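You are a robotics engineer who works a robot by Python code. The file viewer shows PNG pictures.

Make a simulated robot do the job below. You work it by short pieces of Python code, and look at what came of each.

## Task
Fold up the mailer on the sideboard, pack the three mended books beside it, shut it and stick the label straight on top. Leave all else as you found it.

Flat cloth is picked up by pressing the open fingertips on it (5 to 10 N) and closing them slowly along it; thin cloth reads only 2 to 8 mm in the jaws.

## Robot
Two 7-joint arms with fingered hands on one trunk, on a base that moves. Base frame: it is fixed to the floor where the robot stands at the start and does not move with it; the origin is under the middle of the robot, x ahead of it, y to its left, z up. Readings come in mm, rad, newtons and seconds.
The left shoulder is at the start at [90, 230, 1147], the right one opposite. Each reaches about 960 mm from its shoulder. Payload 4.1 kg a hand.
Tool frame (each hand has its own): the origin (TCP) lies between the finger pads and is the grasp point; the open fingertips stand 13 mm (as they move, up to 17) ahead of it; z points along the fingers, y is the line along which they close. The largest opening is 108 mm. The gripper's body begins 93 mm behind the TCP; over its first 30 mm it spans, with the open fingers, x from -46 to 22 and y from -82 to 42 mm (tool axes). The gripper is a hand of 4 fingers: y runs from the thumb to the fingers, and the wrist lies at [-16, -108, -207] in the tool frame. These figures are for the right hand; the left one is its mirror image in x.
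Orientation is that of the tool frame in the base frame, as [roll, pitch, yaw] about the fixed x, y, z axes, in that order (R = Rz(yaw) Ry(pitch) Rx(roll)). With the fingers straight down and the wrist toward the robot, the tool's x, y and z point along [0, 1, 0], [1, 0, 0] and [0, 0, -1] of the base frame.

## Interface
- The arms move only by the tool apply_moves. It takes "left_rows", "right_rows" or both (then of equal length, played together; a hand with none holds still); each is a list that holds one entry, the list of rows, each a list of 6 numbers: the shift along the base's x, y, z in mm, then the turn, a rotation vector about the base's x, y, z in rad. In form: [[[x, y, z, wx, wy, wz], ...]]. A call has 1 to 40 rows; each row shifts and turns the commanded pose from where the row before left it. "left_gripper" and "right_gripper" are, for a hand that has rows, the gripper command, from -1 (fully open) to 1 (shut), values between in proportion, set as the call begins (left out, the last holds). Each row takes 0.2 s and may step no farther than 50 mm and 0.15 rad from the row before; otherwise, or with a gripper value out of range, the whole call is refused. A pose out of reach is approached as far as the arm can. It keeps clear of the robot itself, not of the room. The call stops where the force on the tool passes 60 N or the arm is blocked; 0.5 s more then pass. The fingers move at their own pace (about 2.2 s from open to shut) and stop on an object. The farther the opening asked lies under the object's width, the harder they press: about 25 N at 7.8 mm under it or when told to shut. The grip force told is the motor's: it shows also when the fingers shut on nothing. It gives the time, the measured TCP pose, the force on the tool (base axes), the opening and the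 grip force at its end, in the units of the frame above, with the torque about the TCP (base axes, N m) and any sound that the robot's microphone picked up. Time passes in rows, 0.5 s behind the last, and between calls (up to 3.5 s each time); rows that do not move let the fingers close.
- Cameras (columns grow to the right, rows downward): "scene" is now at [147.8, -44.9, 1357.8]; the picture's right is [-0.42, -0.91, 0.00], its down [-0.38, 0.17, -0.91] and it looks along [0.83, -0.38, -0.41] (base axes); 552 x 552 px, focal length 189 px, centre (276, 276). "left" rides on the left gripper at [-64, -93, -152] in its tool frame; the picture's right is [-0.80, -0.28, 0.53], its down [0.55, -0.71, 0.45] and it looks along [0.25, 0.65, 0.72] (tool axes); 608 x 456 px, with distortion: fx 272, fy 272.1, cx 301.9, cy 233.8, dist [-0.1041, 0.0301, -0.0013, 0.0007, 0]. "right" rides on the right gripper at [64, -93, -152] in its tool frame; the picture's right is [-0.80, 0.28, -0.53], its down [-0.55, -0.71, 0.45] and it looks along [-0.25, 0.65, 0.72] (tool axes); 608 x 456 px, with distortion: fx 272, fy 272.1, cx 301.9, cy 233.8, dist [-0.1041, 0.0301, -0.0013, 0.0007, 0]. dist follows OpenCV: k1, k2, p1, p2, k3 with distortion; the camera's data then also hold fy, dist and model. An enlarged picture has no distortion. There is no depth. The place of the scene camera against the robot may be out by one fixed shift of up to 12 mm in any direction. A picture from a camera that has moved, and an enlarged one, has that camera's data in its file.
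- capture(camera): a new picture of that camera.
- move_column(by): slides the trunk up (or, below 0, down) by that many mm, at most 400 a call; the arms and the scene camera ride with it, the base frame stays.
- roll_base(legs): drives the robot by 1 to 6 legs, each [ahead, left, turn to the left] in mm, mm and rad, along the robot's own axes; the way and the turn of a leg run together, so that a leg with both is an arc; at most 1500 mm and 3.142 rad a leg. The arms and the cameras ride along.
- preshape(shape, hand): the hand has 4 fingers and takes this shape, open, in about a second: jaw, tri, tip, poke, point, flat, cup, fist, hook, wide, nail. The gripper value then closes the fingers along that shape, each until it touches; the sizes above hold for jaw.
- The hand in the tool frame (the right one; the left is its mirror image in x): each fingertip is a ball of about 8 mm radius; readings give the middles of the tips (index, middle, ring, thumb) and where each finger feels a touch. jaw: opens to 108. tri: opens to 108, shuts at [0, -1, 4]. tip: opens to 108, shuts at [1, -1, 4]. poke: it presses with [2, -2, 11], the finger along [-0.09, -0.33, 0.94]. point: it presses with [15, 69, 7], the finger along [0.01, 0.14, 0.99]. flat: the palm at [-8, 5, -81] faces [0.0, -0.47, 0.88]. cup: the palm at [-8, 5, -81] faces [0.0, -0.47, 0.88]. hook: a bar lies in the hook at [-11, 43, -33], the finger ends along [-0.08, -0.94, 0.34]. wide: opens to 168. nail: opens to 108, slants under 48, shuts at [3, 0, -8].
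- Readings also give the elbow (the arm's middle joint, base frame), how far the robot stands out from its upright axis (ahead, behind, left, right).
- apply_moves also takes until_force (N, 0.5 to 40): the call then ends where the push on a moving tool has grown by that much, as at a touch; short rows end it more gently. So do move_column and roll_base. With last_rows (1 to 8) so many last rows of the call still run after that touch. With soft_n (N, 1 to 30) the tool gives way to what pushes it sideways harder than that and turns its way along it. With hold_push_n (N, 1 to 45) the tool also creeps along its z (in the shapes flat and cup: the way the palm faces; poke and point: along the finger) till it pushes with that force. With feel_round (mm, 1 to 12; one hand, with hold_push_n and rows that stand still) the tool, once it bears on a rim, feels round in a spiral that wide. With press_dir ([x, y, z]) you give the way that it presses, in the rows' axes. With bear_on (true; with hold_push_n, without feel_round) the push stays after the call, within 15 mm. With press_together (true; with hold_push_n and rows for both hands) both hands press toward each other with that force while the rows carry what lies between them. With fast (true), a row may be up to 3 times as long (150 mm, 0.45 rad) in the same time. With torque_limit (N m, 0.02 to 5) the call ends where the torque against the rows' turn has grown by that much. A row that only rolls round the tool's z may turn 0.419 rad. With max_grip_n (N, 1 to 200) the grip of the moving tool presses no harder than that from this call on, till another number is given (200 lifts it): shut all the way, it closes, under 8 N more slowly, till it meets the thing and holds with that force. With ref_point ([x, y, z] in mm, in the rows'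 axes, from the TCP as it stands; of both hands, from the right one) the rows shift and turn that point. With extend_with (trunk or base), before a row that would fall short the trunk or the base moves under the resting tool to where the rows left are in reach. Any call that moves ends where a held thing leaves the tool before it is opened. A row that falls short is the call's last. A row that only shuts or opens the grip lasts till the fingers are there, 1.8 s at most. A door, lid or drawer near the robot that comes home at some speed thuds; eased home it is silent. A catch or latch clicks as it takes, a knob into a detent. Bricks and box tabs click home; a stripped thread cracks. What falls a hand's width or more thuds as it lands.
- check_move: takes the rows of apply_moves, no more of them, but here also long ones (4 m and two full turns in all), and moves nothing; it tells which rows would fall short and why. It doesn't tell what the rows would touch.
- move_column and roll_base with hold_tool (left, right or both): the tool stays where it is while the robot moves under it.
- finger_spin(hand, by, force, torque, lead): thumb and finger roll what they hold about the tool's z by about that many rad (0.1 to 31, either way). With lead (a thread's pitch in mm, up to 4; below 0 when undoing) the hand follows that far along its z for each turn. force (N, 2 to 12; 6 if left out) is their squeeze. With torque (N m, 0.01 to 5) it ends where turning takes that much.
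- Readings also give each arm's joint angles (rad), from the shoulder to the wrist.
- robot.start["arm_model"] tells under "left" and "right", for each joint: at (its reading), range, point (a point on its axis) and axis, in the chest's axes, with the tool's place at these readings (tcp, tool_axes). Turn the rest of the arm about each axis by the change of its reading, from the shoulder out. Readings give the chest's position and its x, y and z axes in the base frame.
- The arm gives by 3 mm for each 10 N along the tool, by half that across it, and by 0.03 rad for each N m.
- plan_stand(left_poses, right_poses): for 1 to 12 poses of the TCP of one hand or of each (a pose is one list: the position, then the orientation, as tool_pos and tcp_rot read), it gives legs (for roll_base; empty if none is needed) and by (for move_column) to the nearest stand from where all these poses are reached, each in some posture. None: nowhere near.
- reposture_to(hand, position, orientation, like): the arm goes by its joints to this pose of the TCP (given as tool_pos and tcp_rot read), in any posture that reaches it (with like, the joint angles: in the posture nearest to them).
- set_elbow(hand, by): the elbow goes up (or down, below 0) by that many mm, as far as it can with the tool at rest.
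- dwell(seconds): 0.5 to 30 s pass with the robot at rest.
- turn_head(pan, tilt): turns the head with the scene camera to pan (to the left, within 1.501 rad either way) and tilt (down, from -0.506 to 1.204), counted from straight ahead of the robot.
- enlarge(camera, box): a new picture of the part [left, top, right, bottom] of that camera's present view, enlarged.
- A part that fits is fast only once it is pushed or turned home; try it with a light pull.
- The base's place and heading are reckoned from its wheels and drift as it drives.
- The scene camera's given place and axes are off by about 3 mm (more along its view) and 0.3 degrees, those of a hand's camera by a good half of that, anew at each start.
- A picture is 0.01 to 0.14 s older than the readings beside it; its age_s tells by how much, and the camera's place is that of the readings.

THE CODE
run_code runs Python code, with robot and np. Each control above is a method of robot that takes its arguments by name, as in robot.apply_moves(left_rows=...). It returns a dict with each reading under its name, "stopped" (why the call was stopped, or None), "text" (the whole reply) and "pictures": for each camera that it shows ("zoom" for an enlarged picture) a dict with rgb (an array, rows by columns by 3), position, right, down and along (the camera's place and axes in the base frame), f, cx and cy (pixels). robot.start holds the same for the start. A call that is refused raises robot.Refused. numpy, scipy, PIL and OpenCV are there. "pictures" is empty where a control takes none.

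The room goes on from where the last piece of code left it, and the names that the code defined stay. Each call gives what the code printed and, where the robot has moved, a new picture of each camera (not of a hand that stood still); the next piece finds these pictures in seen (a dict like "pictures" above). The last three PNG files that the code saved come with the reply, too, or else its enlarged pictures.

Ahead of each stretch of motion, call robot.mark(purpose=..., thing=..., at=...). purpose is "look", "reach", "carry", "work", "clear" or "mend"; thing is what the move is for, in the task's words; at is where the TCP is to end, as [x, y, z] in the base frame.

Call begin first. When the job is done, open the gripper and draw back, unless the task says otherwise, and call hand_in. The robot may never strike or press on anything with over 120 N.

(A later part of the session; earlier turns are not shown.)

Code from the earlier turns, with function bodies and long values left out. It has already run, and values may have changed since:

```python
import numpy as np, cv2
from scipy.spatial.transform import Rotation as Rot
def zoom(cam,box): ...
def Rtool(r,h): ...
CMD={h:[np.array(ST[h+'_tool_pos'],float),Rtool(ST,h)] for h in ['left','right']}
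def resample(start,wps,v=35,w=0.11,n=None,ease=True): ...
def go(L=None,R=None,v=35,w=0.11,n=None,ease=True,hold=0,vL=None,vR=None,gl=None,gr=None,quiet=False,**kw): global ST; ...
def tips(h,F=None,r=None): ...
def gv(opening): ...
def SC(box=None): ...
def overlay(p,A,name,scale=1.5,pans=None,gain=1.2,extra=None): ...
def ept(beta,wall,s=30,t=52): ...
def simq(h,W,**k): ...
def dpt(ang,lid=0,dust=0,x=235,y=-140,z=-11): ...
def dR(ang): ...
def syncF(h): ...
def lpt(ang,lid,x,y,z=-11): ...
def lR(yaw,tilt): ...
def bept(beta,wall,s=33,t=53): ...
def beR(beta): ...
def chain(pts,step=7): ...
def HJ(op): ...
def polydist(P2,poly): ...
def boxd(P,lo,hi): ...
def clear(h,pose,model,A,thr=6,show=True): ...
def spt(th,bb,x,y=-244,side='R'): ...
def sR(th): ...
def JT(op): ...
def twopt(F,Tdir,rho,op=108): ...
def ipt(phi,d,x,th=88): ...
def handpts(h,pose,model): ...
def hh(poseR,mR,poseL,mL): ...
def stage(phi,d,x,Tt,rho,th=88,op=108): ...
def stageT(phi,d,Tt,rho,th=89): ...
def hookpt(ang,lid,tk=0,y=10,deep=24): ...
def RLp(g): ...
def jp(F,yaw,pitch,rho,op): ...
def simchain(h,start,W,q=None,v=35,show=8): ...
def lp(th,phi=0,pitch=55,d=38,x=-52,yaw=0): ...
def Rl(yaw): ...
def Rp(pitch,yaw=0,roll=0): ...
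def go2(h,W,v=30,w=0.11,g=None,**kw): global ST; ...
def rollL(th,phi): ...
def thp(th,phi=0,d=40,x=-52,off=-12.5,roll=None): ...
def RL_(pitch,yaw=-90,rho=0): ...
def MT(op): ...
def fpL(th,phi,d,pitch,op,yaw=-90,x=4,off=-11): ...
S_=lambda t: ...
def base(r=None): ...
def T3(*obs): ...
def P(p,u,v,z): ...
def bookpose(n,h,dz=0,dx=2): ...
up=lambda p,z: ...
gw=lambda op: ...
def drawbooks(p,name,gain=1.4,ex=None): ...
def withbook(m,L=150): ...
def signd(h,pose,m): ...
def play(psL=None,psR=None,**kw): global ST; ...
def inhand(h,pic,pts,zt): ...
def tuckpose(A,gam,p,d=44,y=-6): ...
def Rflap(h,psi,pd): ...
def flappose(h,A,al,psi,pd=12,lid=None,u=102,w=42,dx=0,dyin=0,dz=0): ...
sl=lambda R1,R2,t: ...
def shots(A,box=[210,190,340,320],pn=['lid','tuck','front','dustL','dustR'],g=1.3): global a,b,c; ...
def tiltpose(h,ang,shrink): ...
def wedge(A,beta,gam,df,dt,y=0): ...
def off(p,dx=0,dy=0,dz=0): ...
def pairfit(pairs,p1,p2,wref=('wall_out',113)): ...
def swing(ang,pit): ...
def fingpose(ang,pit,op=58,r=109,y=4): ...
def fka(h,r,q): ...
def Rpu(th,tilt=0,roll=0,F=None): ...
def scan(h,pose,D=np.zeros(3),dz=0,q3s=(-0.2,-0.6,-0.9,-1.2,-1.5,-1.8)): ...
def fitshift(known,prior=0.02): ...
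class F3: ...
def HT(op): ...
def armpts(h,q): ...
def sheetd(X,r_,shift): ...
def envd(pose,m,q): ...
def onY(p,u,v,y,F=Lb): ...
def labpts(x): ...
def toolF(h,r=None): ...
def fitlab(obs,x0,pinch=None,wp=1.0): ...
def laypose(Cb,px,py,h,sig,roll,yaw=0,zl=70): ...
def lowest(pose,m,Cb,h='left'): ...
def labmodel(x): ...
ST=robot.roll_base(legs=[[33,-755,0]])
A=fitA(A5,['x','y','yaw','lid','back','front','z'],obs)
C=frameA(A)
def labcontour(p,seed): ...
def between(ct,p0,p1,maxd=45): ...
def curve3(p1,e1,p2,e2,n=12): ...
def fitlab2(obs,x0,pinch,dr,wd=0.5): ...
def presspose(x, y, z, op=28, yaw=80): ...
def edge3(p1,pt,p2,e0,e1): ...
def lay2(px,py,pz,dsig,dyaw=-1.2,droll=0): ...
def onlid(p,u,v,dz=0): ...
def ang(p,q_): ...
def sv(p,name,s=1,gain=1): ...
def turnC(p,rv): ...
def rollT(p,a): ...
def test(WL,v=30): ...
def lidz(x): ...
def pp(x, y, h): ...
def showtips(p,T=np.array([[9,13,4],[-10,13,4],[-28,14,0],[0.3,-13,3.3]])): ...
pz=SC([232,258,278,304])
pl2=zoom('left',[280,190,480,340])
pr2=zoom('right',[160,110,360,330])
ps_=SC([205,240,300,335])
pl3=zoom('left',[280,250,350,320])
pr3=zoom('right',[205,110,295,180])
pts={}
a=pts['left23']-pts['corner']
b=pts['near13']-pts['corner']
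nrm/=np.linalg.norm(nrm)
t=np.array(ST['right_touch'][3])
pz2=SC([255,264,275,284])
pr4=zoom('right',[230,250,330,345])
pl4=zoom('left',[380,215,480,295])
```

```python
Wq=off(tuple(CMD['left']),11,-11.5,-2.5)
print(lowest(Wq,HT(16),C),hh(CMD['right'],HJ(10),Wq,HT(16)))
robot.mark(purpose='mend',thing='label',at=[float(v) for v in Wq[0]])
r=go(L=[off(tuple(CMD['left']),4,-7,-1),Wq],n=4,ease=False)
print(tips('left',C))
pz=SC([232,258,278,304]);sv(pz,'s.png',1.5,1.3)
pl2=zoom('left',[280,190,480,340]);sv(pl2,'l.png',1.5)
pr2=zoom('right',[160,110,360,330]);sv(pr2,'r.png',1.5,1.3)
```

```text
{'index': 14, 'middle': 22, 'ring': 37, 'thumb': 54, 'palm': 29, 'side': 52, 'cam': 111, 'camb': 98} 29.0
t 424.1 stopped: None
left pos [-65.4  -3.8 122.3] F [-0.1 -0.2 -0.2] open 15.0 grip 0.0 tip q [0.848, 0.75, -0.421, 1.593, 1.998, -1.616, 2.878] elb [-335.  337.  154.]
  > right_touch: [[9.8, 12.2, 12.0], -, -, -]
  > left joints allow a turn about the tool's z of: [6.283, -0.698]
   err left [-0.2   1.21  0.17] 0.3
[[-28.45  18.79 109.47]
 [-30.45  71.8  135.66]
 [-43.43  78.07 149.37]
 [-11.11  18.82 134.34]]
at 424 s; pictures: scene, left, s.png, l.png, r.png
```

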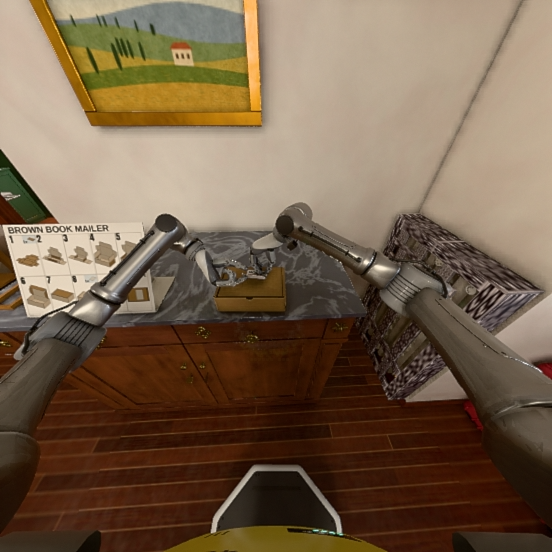

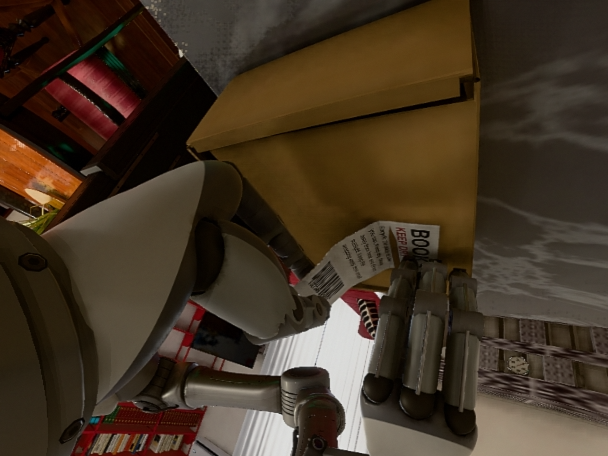

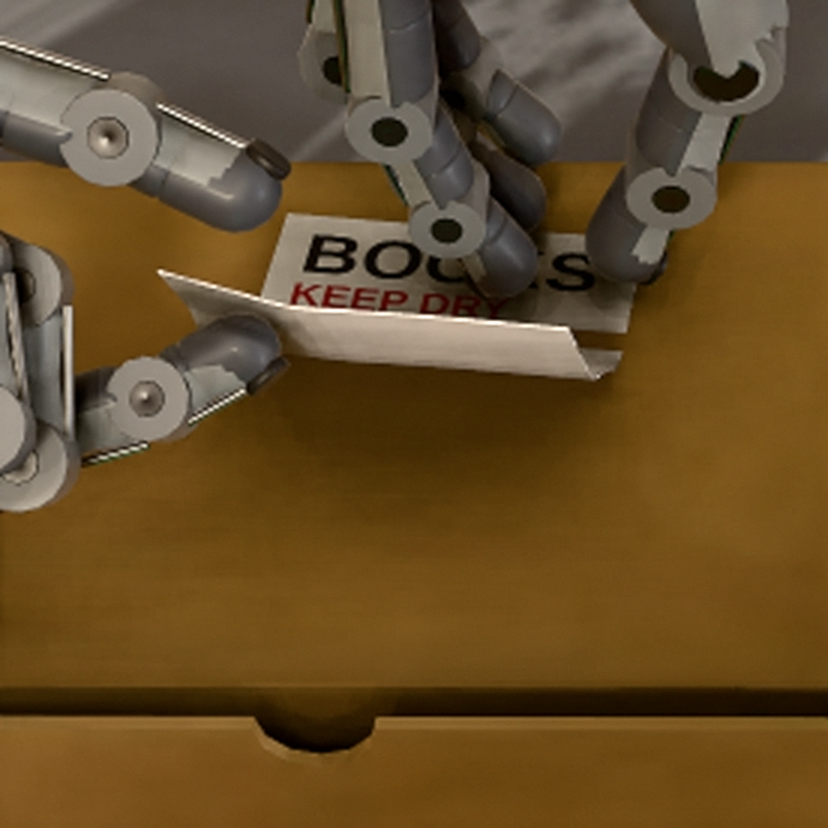

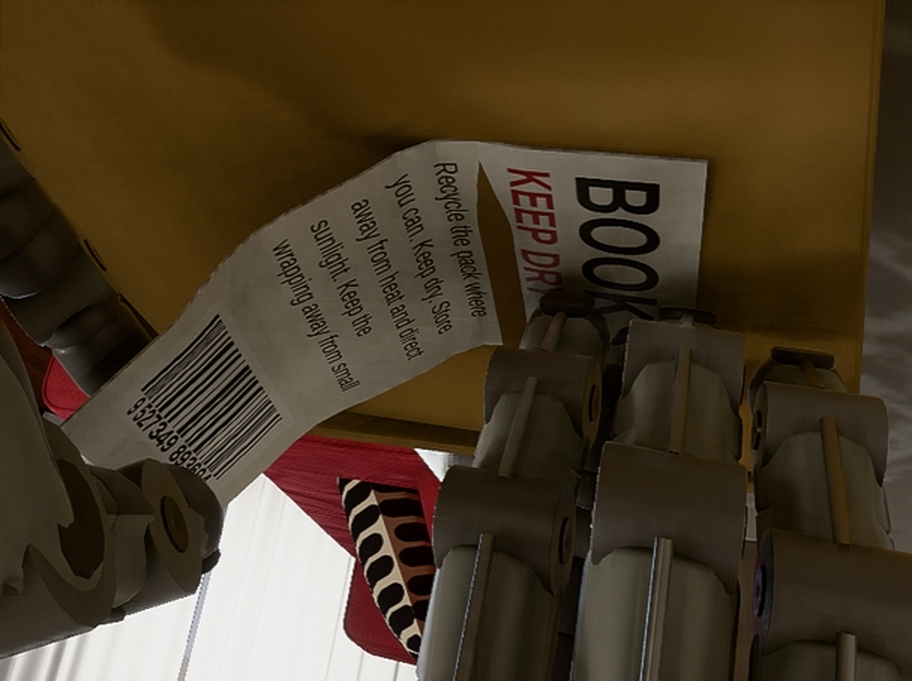

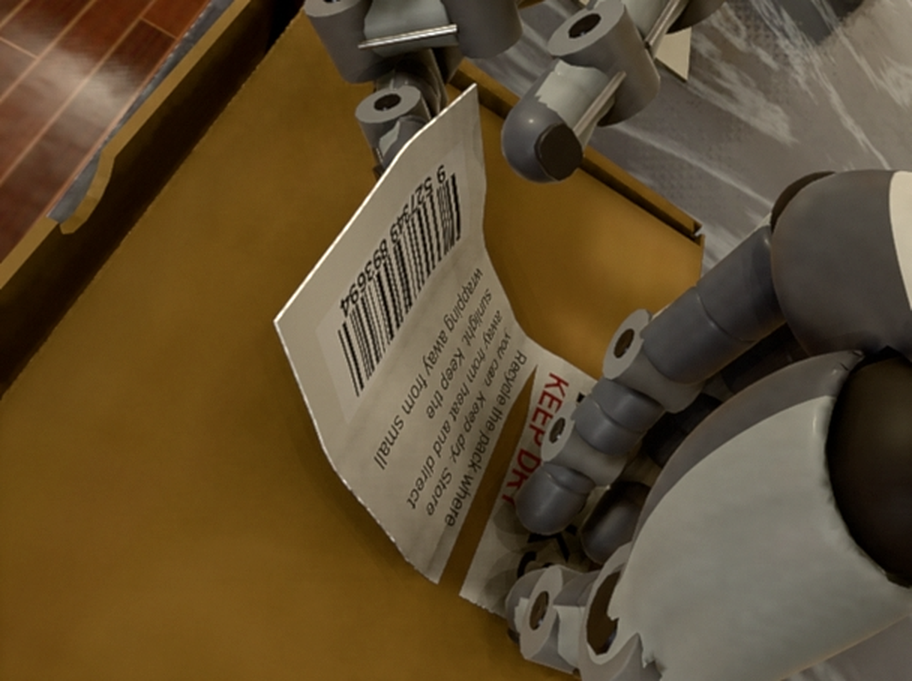

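```python
r=go(L=[off(tuple(CMD['left']),-1.5,0,-2)],n=2,hold=3,ease=False,gl=1,max_grip_n=8)
print(r.get('left_touch'),r['left_opening'],r['left_grasp_force'],r.get('right_touch'),r['right_contact_force'])
print(tips('left',C));print(tips('right',C))
pz=SC([232,258,278,304]);sv(pz,'s.png',1.5,1.3)
pl2=zoom('left',[280,190,480,340]);sv(pl2,'l.png',1.5)
pr2=zoom('right',[160,110,360,330]);sv(pr2,'r.png',1.5,1.3)
```

```text
t 425.6 stopped: None
left pos [-67.4  -4.1 119.8] F [-0.  -0.4 -0.2] open 0.0 grip 7.8 tip q [0.843, 0.75, -0.422, 1.599, 1.997, -1.613, 2.876] elb [-336.  338.  152.]
  > left_touch: [[-2.5, -0.4, 4.3], -, -, [-0.4, -0.2, 3.1]]
  > right_touch: [[9.6, 13.9, 13.3], -, -, -]
  > left joints allow a turn about the tool's z of: [6.283, -0.698]
   err left [-0.7   0.9  -0.33] 0.3
[[-2.5, -0.4, 4.3], None, None, [-0.4, -0.2, 3.1]] 0.0 7.8 [[9.6, 13.9, 13.3], None, None, None] [0.1, 0.0, 5.2]
[[-23.71  18.15 114.55]
 [-32.04  76.58 133.88]
 [-45.47  81.84 147.28]
 [-18.31  18.38 124.87]]
[[ 32.65 -21.62  78.03]
 [ 50.14 -23.92  80.1 ]
 [ 68.12 -27.13  84.29]
 [ 37.55 -48.31  80.71]]
at 426 s; pictures: scene, left, s.png, l.png, r.png
```

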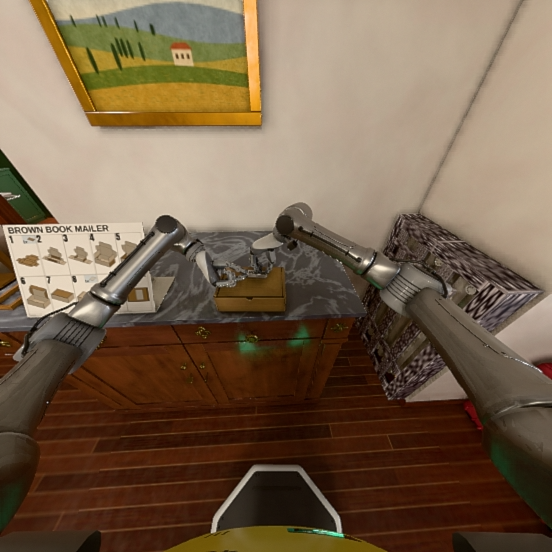

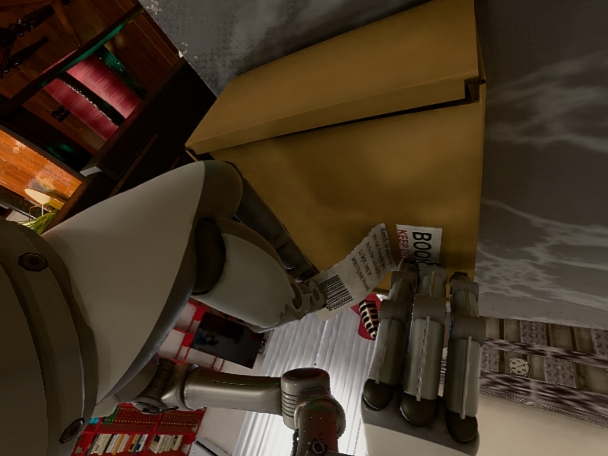

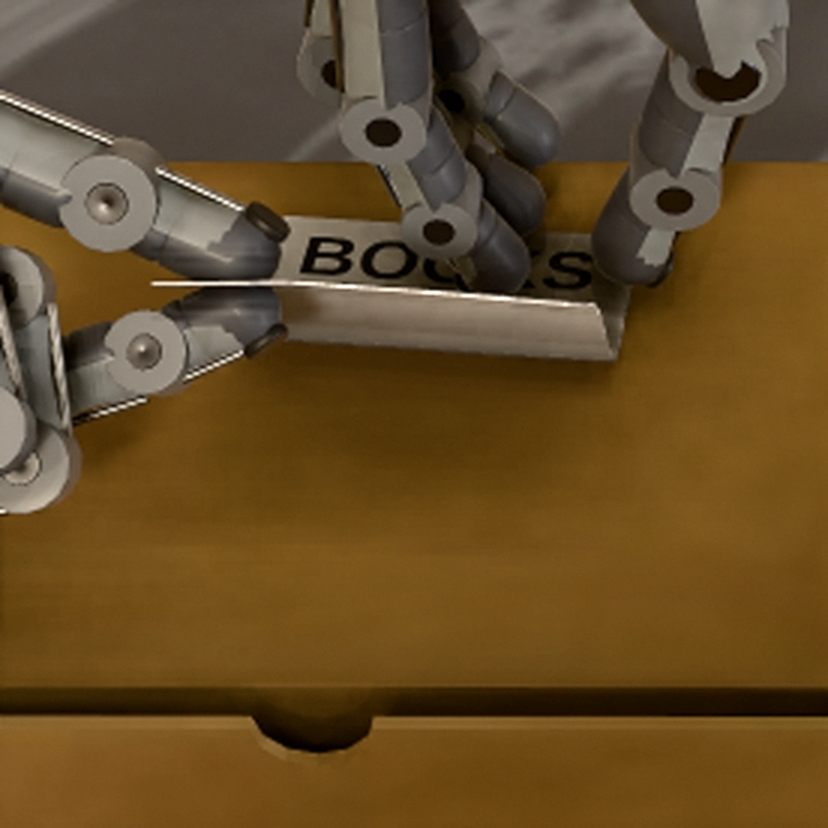

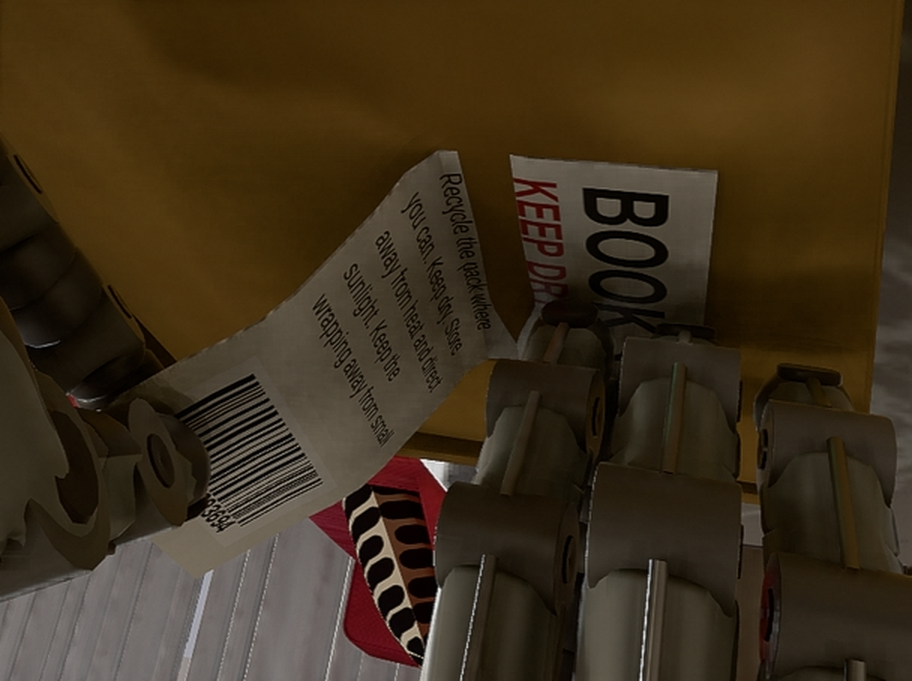

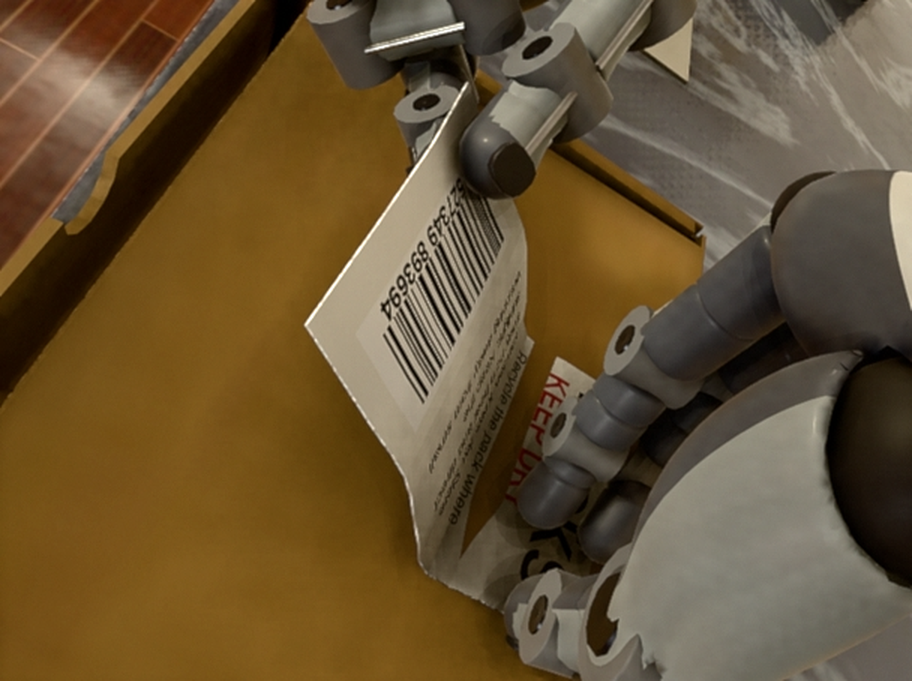

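```python
sv(SC([60,235,160,335]),'s.png',1.5,1.1)
import glob,os
print(sorted(glob.glob('*.png'),key=os.path.getmtime)[:60])
print(type(shots), list(shots.keys()) if isinstance(shots,dict) else len(shots))
print(robot.start['pictures'].keys())
```

```text
['sB.png', 'oR.png', 'oL.png', 'oS.png', 's1.png', 'l1.png', 'l2.png', 'l.png', 'r.png', 's.png']
Traceback (most recent call last):
  File "code262", line 5, in <module>
    print(type(shots), list(shots.keys()) if isinstance(shots,dict) else len(shots))
                                                                         ~~~^^^^^^^
TypeError: object of type 'function' has no len()
at 426 s; pictures: s.png
```

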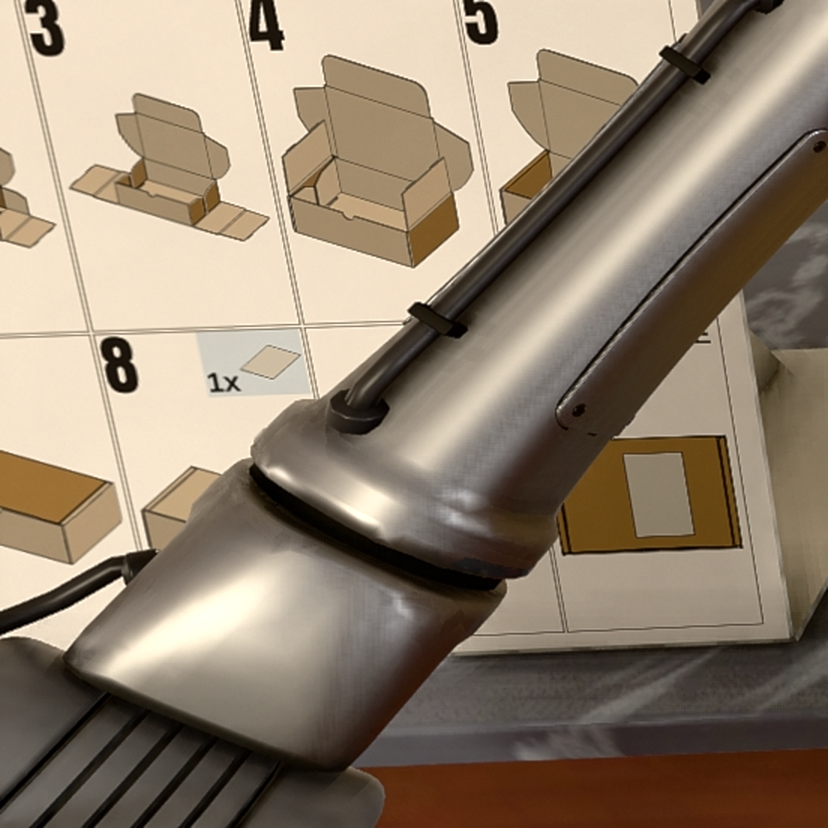

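```python
def pinchC():
    Q=tips('left',C);return (Q[0]+Q[3])/2
def about(p,X,rv,d=(0,0,0)):
    M=C.R@Rot.from_rotvec(np.radians(rv)).as_matrix()@C.R.T;Xw=C.w(X)
    return (Xw+M@(p[0]-Xw)+C.R@np.array(d,float),M@p[1])
pc=pinchC();print(pc)
Wt=about(tuple(CMD['left']),pc,[0,0,5],(-3,-11,-1))
Rup=up(tuple(CMD['right']),10)
print(lowest(Wt,HT(0),C),hh(Rup,HJ(10),Wt,HT(0)))
robot.mark(purpose='mend',thing='label',at=[float(v) for v in Wt[0]])
psL=[tuple(CMD['left'])]*2+resample(CMD['left'],[Wt],n=5)
psR=resample(CMD['right'],[Rup],n=2,ease=False);psR+= [psR[-1]]*5
r=play(psL,psR)
print(r.get('left_touch'),pinchC(),tips('right',C))
pz=SC([232,258,278,304]);sv(pz,'s.png',1.5,1.3)
pl2=zoom('left',[280,190,480,340]);sv(pl2,'l.png',1.5)
pr2=zoom('right',[160,110,360,330]);sv(pr2,'r.png',1.5,1.3)
```

```text
[-21.01  18.26 119.71]
{'index': 11, 'middle': 19, 'ring': 34, 'thumb': 44, 'palm': 25, 'side': 49, 'cam': 107, 'camb': 93} 35.0
t 427.6 stopped: None
left pos [-71.6 -15.9 118.8] F [ 0.4 -0.7  0.5] open 0.0 grip 7.9 tip q [0.801, 0.763, -0.419, 1.7, 1.955, -1.511, 2.979] elb [-347.  346.  142.]
right pos [ -3.8 -63.6  92.7] F [-0.5  0.2 -1.3] open 9.6 grip 0.1 jaw q [1.232, 0.463, -0.859, 1.457, 1.426, -1.236, -0.346] elb [-255. -416.  226.]
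  > left_touch: [[-2.0, 0.2, 3.9], -, -, [-1.7, -0.9, 4.0]]
  > left joints allow a turn about the tool's z of: [6.283, -0.698]
  > right joints allow a turn about the tool's z of: [3.142, -0.873]
[[-2.0, 0.2, 3.9], None, None, [-1.7, -0.9, 4.0]] [-24.6    6.57 118.7 ] [[ 34.8  -22.81  87.02]
 [ 52.28 -25.12  89.09]
 [ 70.26 -28.33  93.28]
 [ 40.5  -48.8   89.46]]
at 428 s; pictures: scene, right, left, s.png, l.png, r.png
```

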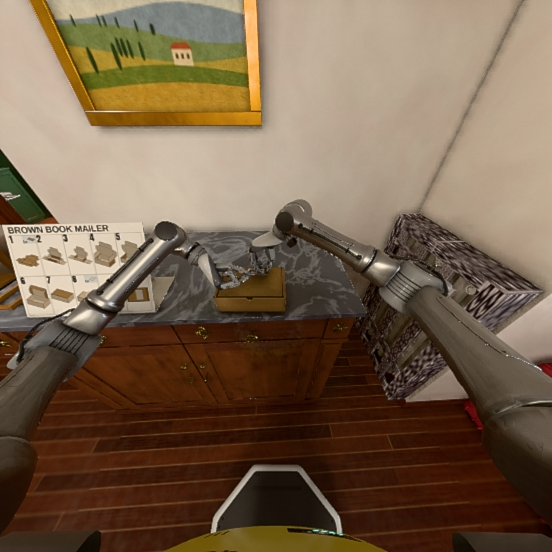

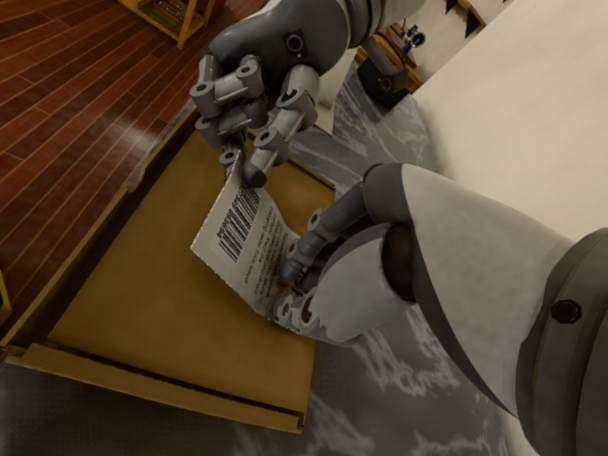

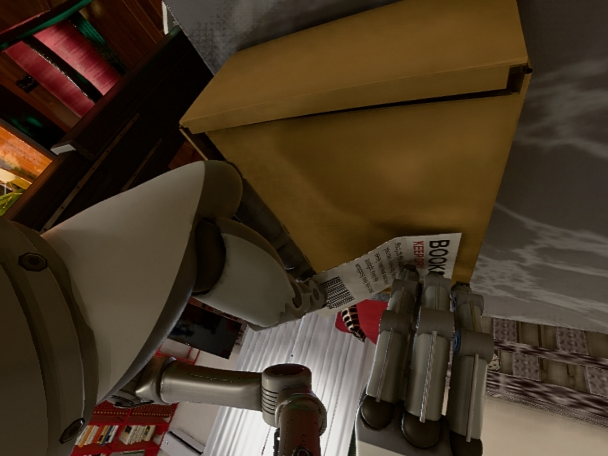

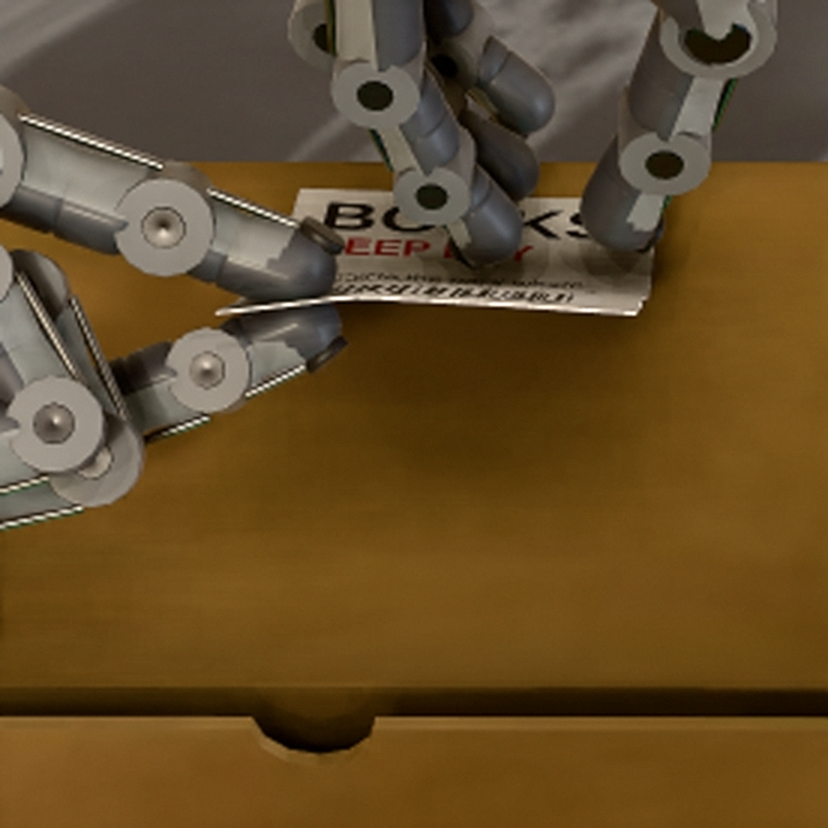

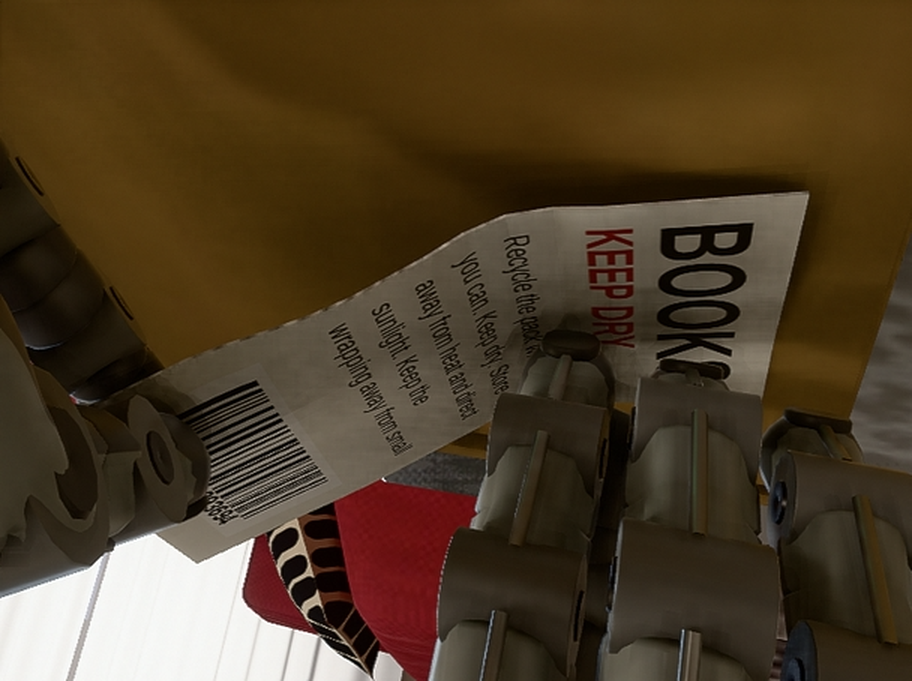

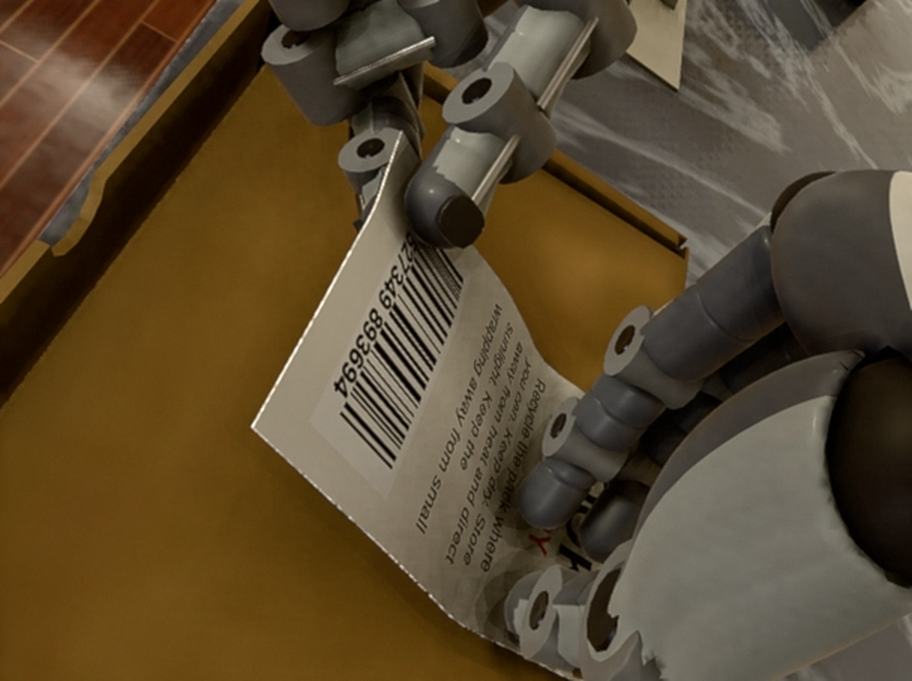

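```python
a=onlid(pz,298,189);b=onlid(pz,592,198);print(a,b,np.degrees(np.arctan2(b[0]-a[0],a[1]-b[1])))
a=onlid(pl2,808,192);b=onlid(pl2,762,398);print(a,b,np.degrees(np.arctan2(b[0]-a[0],a[1]-b[1])))
a=onlid(pz,20,163);b=onlid(pz,810,161);print('lid back',a,b,np.degrees(np.arctan2(b[0]-a[0],a[1]-b[1])))
a=onlid(pl2,912,213);b=onlid(pl2,851,415);print('lid back L',a,b,np.degrees(np.arctan2(b[0]-a[0],a[1]-b[1])))
for n,obs in dict(farleft=[(pz,298,189),(pl2,808,192)],nearleft=[(pz,217,314),(pr2,402,130)],nearright=[(pz,636,315),(pr2,251,428),(pl2,199,563)],fold=[(pl2,503,214),(pr2,548,368)],foldR=[(pz,652,283),(pr2,459,623)]).items():
    X,e=T3(*obs);print(n,C.l(X).round(1),e)
```

```text
[67.26 21.42 71.28] [ 64.73 -41.54  71.2 ] -2.29938886299881
[65.84 20.69 71.23] [ 64.94 -50.52  71.2 ] -0.7242951547696407
lid back [75.53 82.33 71.55] [ 77.43 -87.95  71.62] 0.6399525611379415
lid back L [77.78 17.55 71.63] [ 78.71 -52.    71.66] 0.7652311560507932
farleft [66.  21.3 71.9] [0.3, 0.3]
nearleft [-35.6  19.6 124.1] [0.8, 0.8]
nearright [-33.6 -55.9 121.2] [0.6, 0.9, 0.6]
fold [29.4 22.  79.1] [1.3, 1.3]
foldR [ 24.5 -56.   81.2] [0.1, 0.1]
at 428 s; pictures: none, as the robot has not moved
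```

```python
Rd=off(tuple(CMD['right']),0,2.5,-13.5);Ld=off(tuple(CMD['left']),2,0,-3)
robot.mark(purpose='work',thing='label',at=[float(v) for v in Rd[0]])
psR=resample(CMD['right'],[off(tuple(CMD['right']),0,2.5,-4),Rd],n=6,ease=False)
psL=resample(CMD['left'],[Ld],n=3,ease=False);psL+=[psL[-1]]*3
r=play(psL,psR,until_force=12)
print(r.get('right_touch'),r['right_contact_force'],pinchC(),tips('right',C))
pz=SC([232,258,278,304]);sv(pz,'s.png',1.5,1.3)
pl2=zoom('left',[280,190,480,340]);sv(pl2,'l.png',1.5)
pr2=zoom('right',[160,130,360,350]);sv(pr2,'r.png',1.5,1.3)
```

```text
t 429.1 stopped: None
left pos [-70.1 -16.  115.3] F [ 0.5 -0.6 -0.9] open 0.0 grip 8.3 tip q [0.801, 0.759, -0.424, 1.689, 1.951, -1.513, 2.971] elb [-347.  345.  144.]
right pos [ -3.9 -61.7  84.7] F [-0.5 -0.5  8.7] open 9.7 grip 0.1 jaw q [1.222, 0.456, -0.864, 1.449, 1.417, -1.225, -0.354] elb [-254. -411.  218.]
  > left_touch: [[-1.5, 0.0, 4.2], -, -, [-0.8, -0.7, 3.6]]
  > right_touch: [[9.6, 13.2, 12.9], -, -, [4.3, -17.4, 12.9]]
  > left joints allow a turn about the tool's z of: [6.283, -0.698]
  > right joints allow a turn about the tool's z of: [3.142, -0.873]
[[9.6, 13.2, 12.9], None, None, [4.3, -17.4, 12.9]] [-0.3, -0.6, 8.7] [-23.14   6.54 115.2 ] [[ 33.9  -21.9   79.17]
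 [ 52.14 -23.18  81.1 ]
 [ 70.12 -26.37  85.31]
 [ 40.39 -46.88  81.46]]
at 429 s; pictures: scene, right, s.png, l.png, r.png
```

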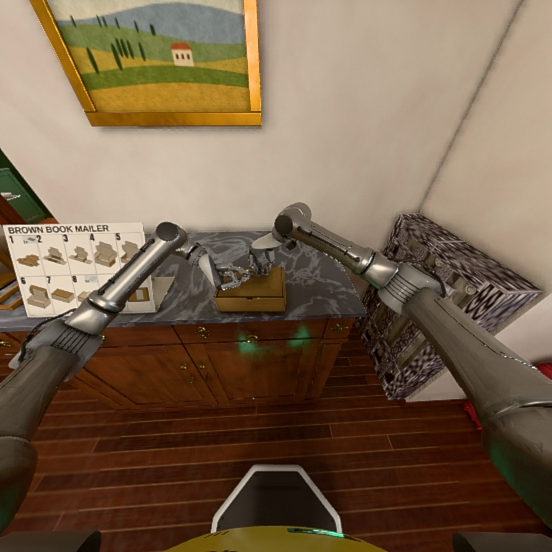

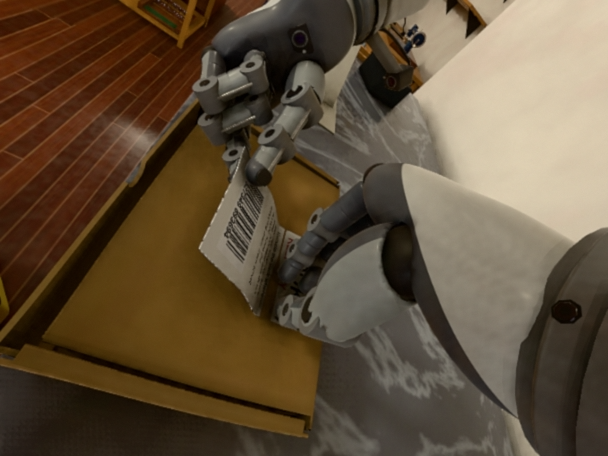

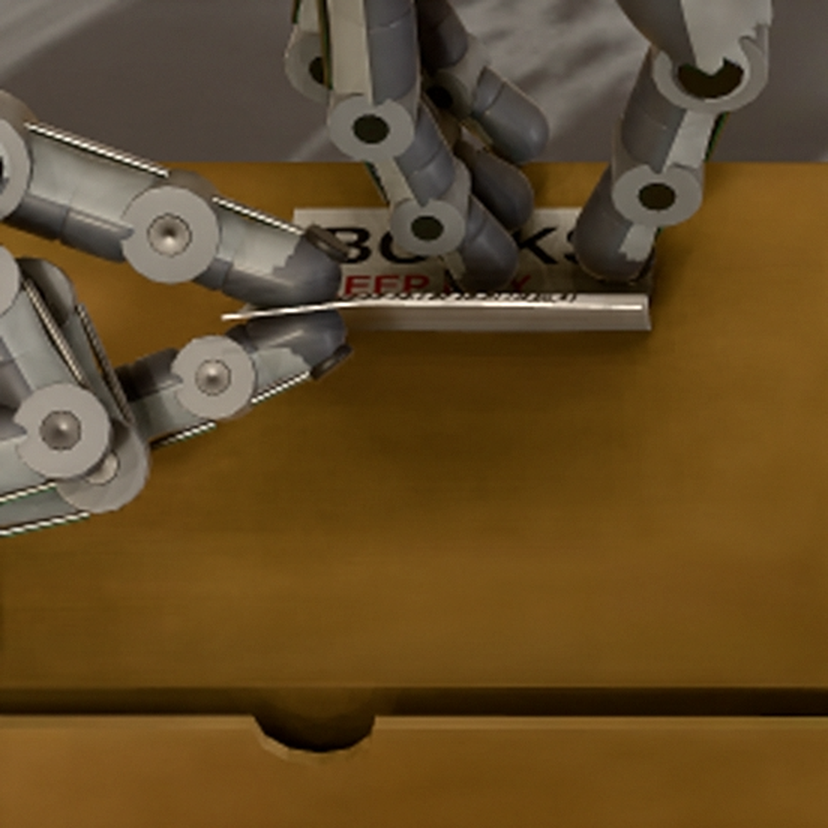

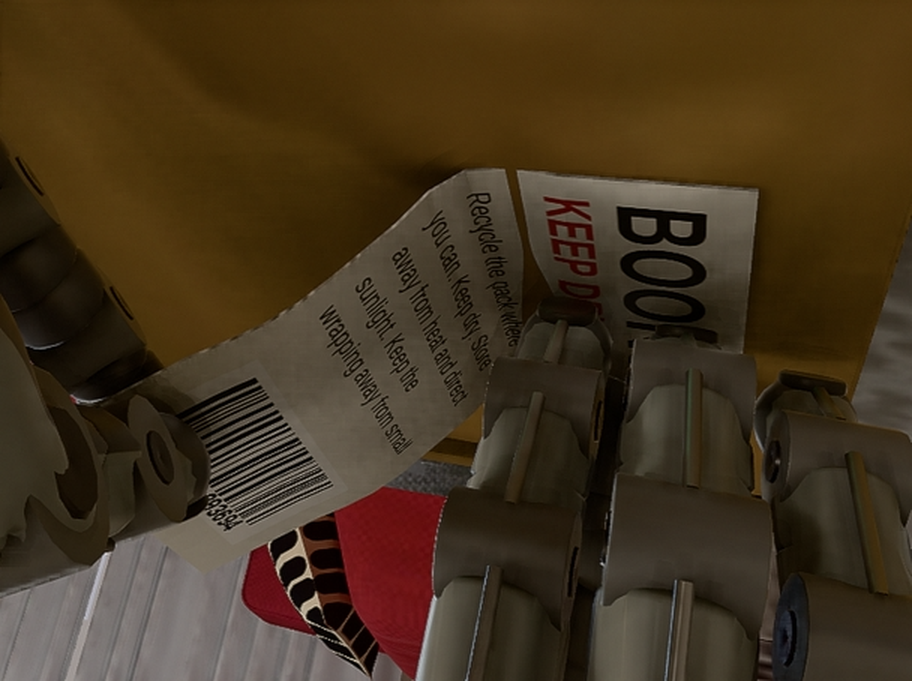

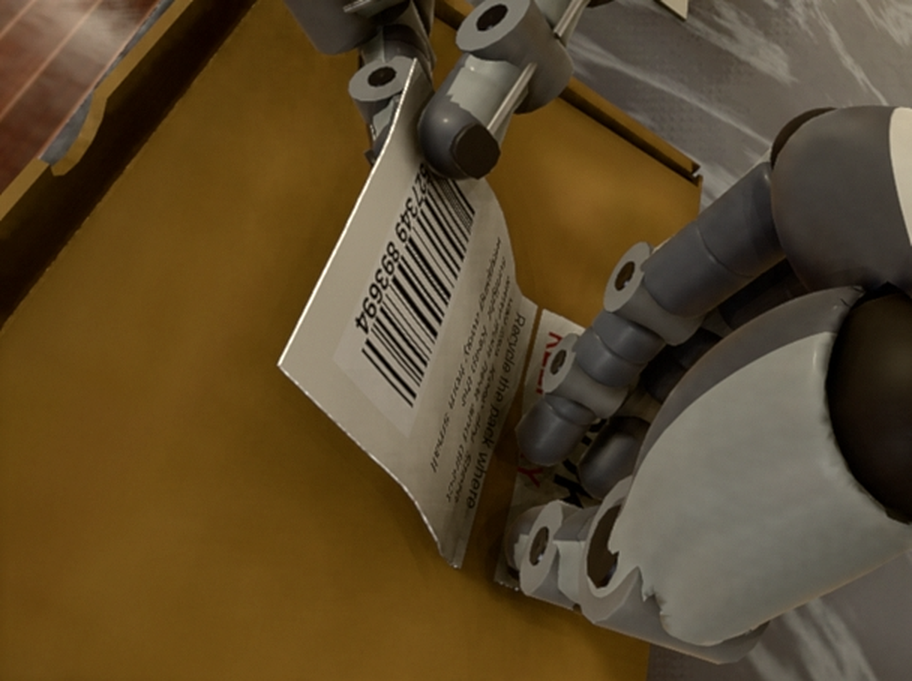

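```python
def yw(p,a,b,far=True):
    a=onlid(p,*a);b=onlid(p,*b)
    an=np.degrees(np.arctan2(b[0]-a[0],a[1]-b[1])) if far else np.degrees(np.arctan2(b[1]-a[1],b[0]-a[0]))
    print(a.round(1),b.round(1),round(an,1))
yw(pz,(295,209),(583,208));yw(pl2,(758,188),(742,352));yw(pl2,(517,171),(758,188),False);yw(pr2,(494,582),(580,613),False)
yw(pz,(20,163),(810,161))
```

```text
[60.8 21.5 71.1] [ 61.6 -39.7  71.1] 0.7
[60.3 21.7 71.1] [ 61.1 -30.8  71.1] 0.9
[29.2 21.1 70. ] [60.3 21.7 71.1] 1.1
[ 33.8 -56.4  70.2] [ 56.8 -55.9  70.9] 1.4
[75.7 82.6 71.6] [ 77.6 -88.   71.6] 0.6
at 429 s; pictures: none, as the robot has not moved
```

```python
PL=tuple(CMD['left']);print(lowest(PL,HT(14),C))
V1=rollT(off(PL,-14,24,5),3)
V2=turnC(rollT(off(PL,-54,54,36),22),[0,0,-1])
V3=turnC(rollT(off(PL,-90,128,88),57),[0,0,5])
test([V1,V2,V3])
robot.mark(purpose='clear',thing='label',at=[float(v) for v in V3[0]])
r=play(psL=[PL],left_gripper=gv(14))
print(r.get('left_touch'),r['left_opening'],r['left_grasp_force'],r.get('right_touch'),r['right_contact_force'])
```

```text
{'index': 8, 'middle': 16, 'ring': 31, 'thumb': 47, 'palm': 22, 'side': 46, 'cam': 104, 'camb': 91}
[-31.  22. 119.] [ 0.79  0.78 -0.41  1.71  1.95 -1.51  2.95] 0.0 sign 58 52 box 10 hh 38.0 wr [-17. 225. 234.] elb [-312.  375.  142.]
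[-44.  39. 126.] [ 0.75  0.83 -0.38  1.79  1.94 -1.5   2.92] 0.0 sign 58 53 box 17 hh 57.0 wr [-37. 240. 245.] elb [-328.  393.  143.]
[-56.  48. 136.] [ 0.71  0.87 -0.35  1.88  1.9  -1.48  2.88] 0.0 sign 72 68 box 26 hh 72.0 wr [-59. 248. 258.] elb [-342.  408.  145.]
[-69.  58. 146.] [ 0.67  0.91 -0.31  1.96  1.87 -1.45  2.84] 0.0 sign 90 78 box 35 hh 88.0 wr [-82. 255. 271.] elb [-356.  421.  146.]
[-79.  68. 155.] [ 0.63  0.94 -0.27  2.04  1.83 -1.43  2.8 ] 0.0 sign 109 84 box 44 hh 104.0 wr [-104.  263.  282.] elb [-371.  433.  148.]
[-86.  81. 164.] [ 0.59  0.98 -0.23  2.1   1.79 -1.4   2.77] 0.0 sign 129 92 box 54 hh 118.0 wr [-125.  273.  292.] elb [-387.  445.  150.]
[-92.  94. 173.] [ 0.54  1.01 -0.19  2.16  1.74 -1.37  2.73] 0.0 sign 149 106 box 64 hh 132.0 wr [-145.  283.  300.] elb [-403.  456.  152.]
[-98. 106. 182.] [ 0.49  1.04 -0.14  2.22  1.69 -1.33  2.69] 0.0 sign 169 123 box 75 hh 144.0 wr [-166.  292.  307.] elb [-420.  466.  152.]
[-104.  119.  191.] [ 0.44  1.06 -0.08  2.27  1.64 -1.3   2.64] 0.0 sign 189 135 box 87 hh 156.0 wr [-186.  302.  312.] elb [-438.  474.  152.]
[-110.  132.  200.] [ 0.37  1.08 -0.02  2.32  1.6  -1.26  2.59] 0.0 sign 208 133 box 100 hh 170.0 wr [-206.  311.  316.] elb [-456.  480.  150.]
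[-113.  138.  204.] [ 0.34  1.09  0.01  2.34  1.57 -1.25  2.57] 0.0 sign 217 132 box 107 hh 176.0 wr [-216.  316.  317.] elb [-465.  483.  149.]
t 430.6 stopped: None
left pos [-69.8 -16.5 115.4] F [ 1.   0.2 -0.3] open 21.4 grip 0.1 tip q [0.801, 0.757, -0.424, 1.688, 1.95, -1.511, 2.971] elb [-344.  346.  141.]
  > left_touch: [[-0.3, 12.2, 2.4], -, -, -]
  > right_touch: [[11.7, 13.5, 12.1], -, -, [3.0, -15.6, 12.9]]
  > left joints allow a turn about the tool's z of: [6.283, -0.698]
[[-0.3, 12.2, 2.4], None, None, None] 21.4 0.1 [[11.7, 13.5, 12.1], None, None, [3.0, -15.6, 12.9]] [0.5, -1.2, 9.7]
at 431 s; pictures: scene, left
```

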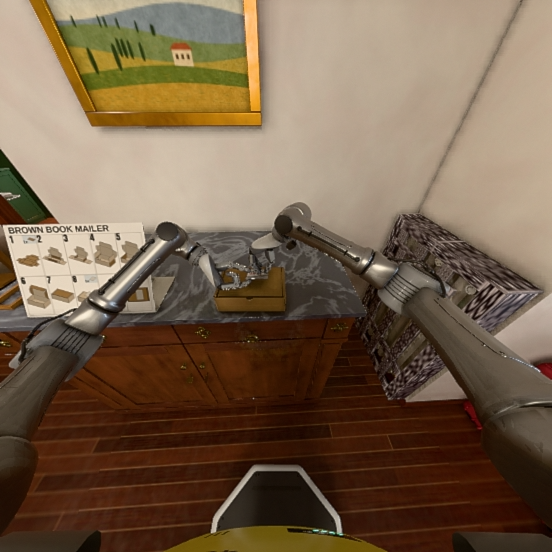

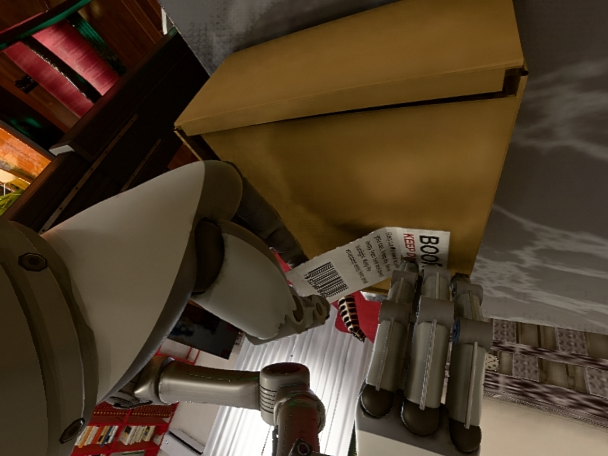

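```python
V1=rollT(off(PL,-20,22,5),3)
ps=resample(CMD['left'],[V1],n=4,ease=False)+resample(V1,[V2,V3],v=30)
r=play(psL=ps)
print(r.get('right_touch'),r['right_contact_force'],tips('right',C))
pz=SC([232,258,278,304]);sv(pz,'s.png',1.5,1.3)
pr2=zoom('right',[140,130,360,350]);sv(pr2,'r.png',1.5,1.3)
```

```text
t 432.5 stopped: stopped in row 7 (right hand): the held thing left the tool; the commanded pose is now the measured one
left pos [-93.3  13.  128.3] F [-0.   0.3  0.1] open 15.7 grip 0.1 tip q [0.726, 0.853, -0.37, 1.845, 1.93, -1.478, 2.923] elb [-376.  381.  146.]
  > left_touch: [[1.4, 8.6, 7.9], -, -, -]
  > right_touch: [[13.6, 13.1, 13.4], -, -, [3.8, -17.1, 13.1]]
  > left joints allow a turn about the tool's z of: [6.283, -0.873]
  > stopped in row 7 (right hand): the held thing left the tool; the commanded pose is now the measured one
[[13.6, 13.1, 13.4], None, None, [3.8, -17.1, 13.1]] [-0.8, 0.8, 3.6] [[ 35.31 -17.95  80.51]
 [ 53.07 -20.93  80.9 ]
 [ 70.38 -24.09  84.77]
 [ 39.7  -46.35  81.78]]
at 433 s; pictures: scene, left, s.png, r.png
```

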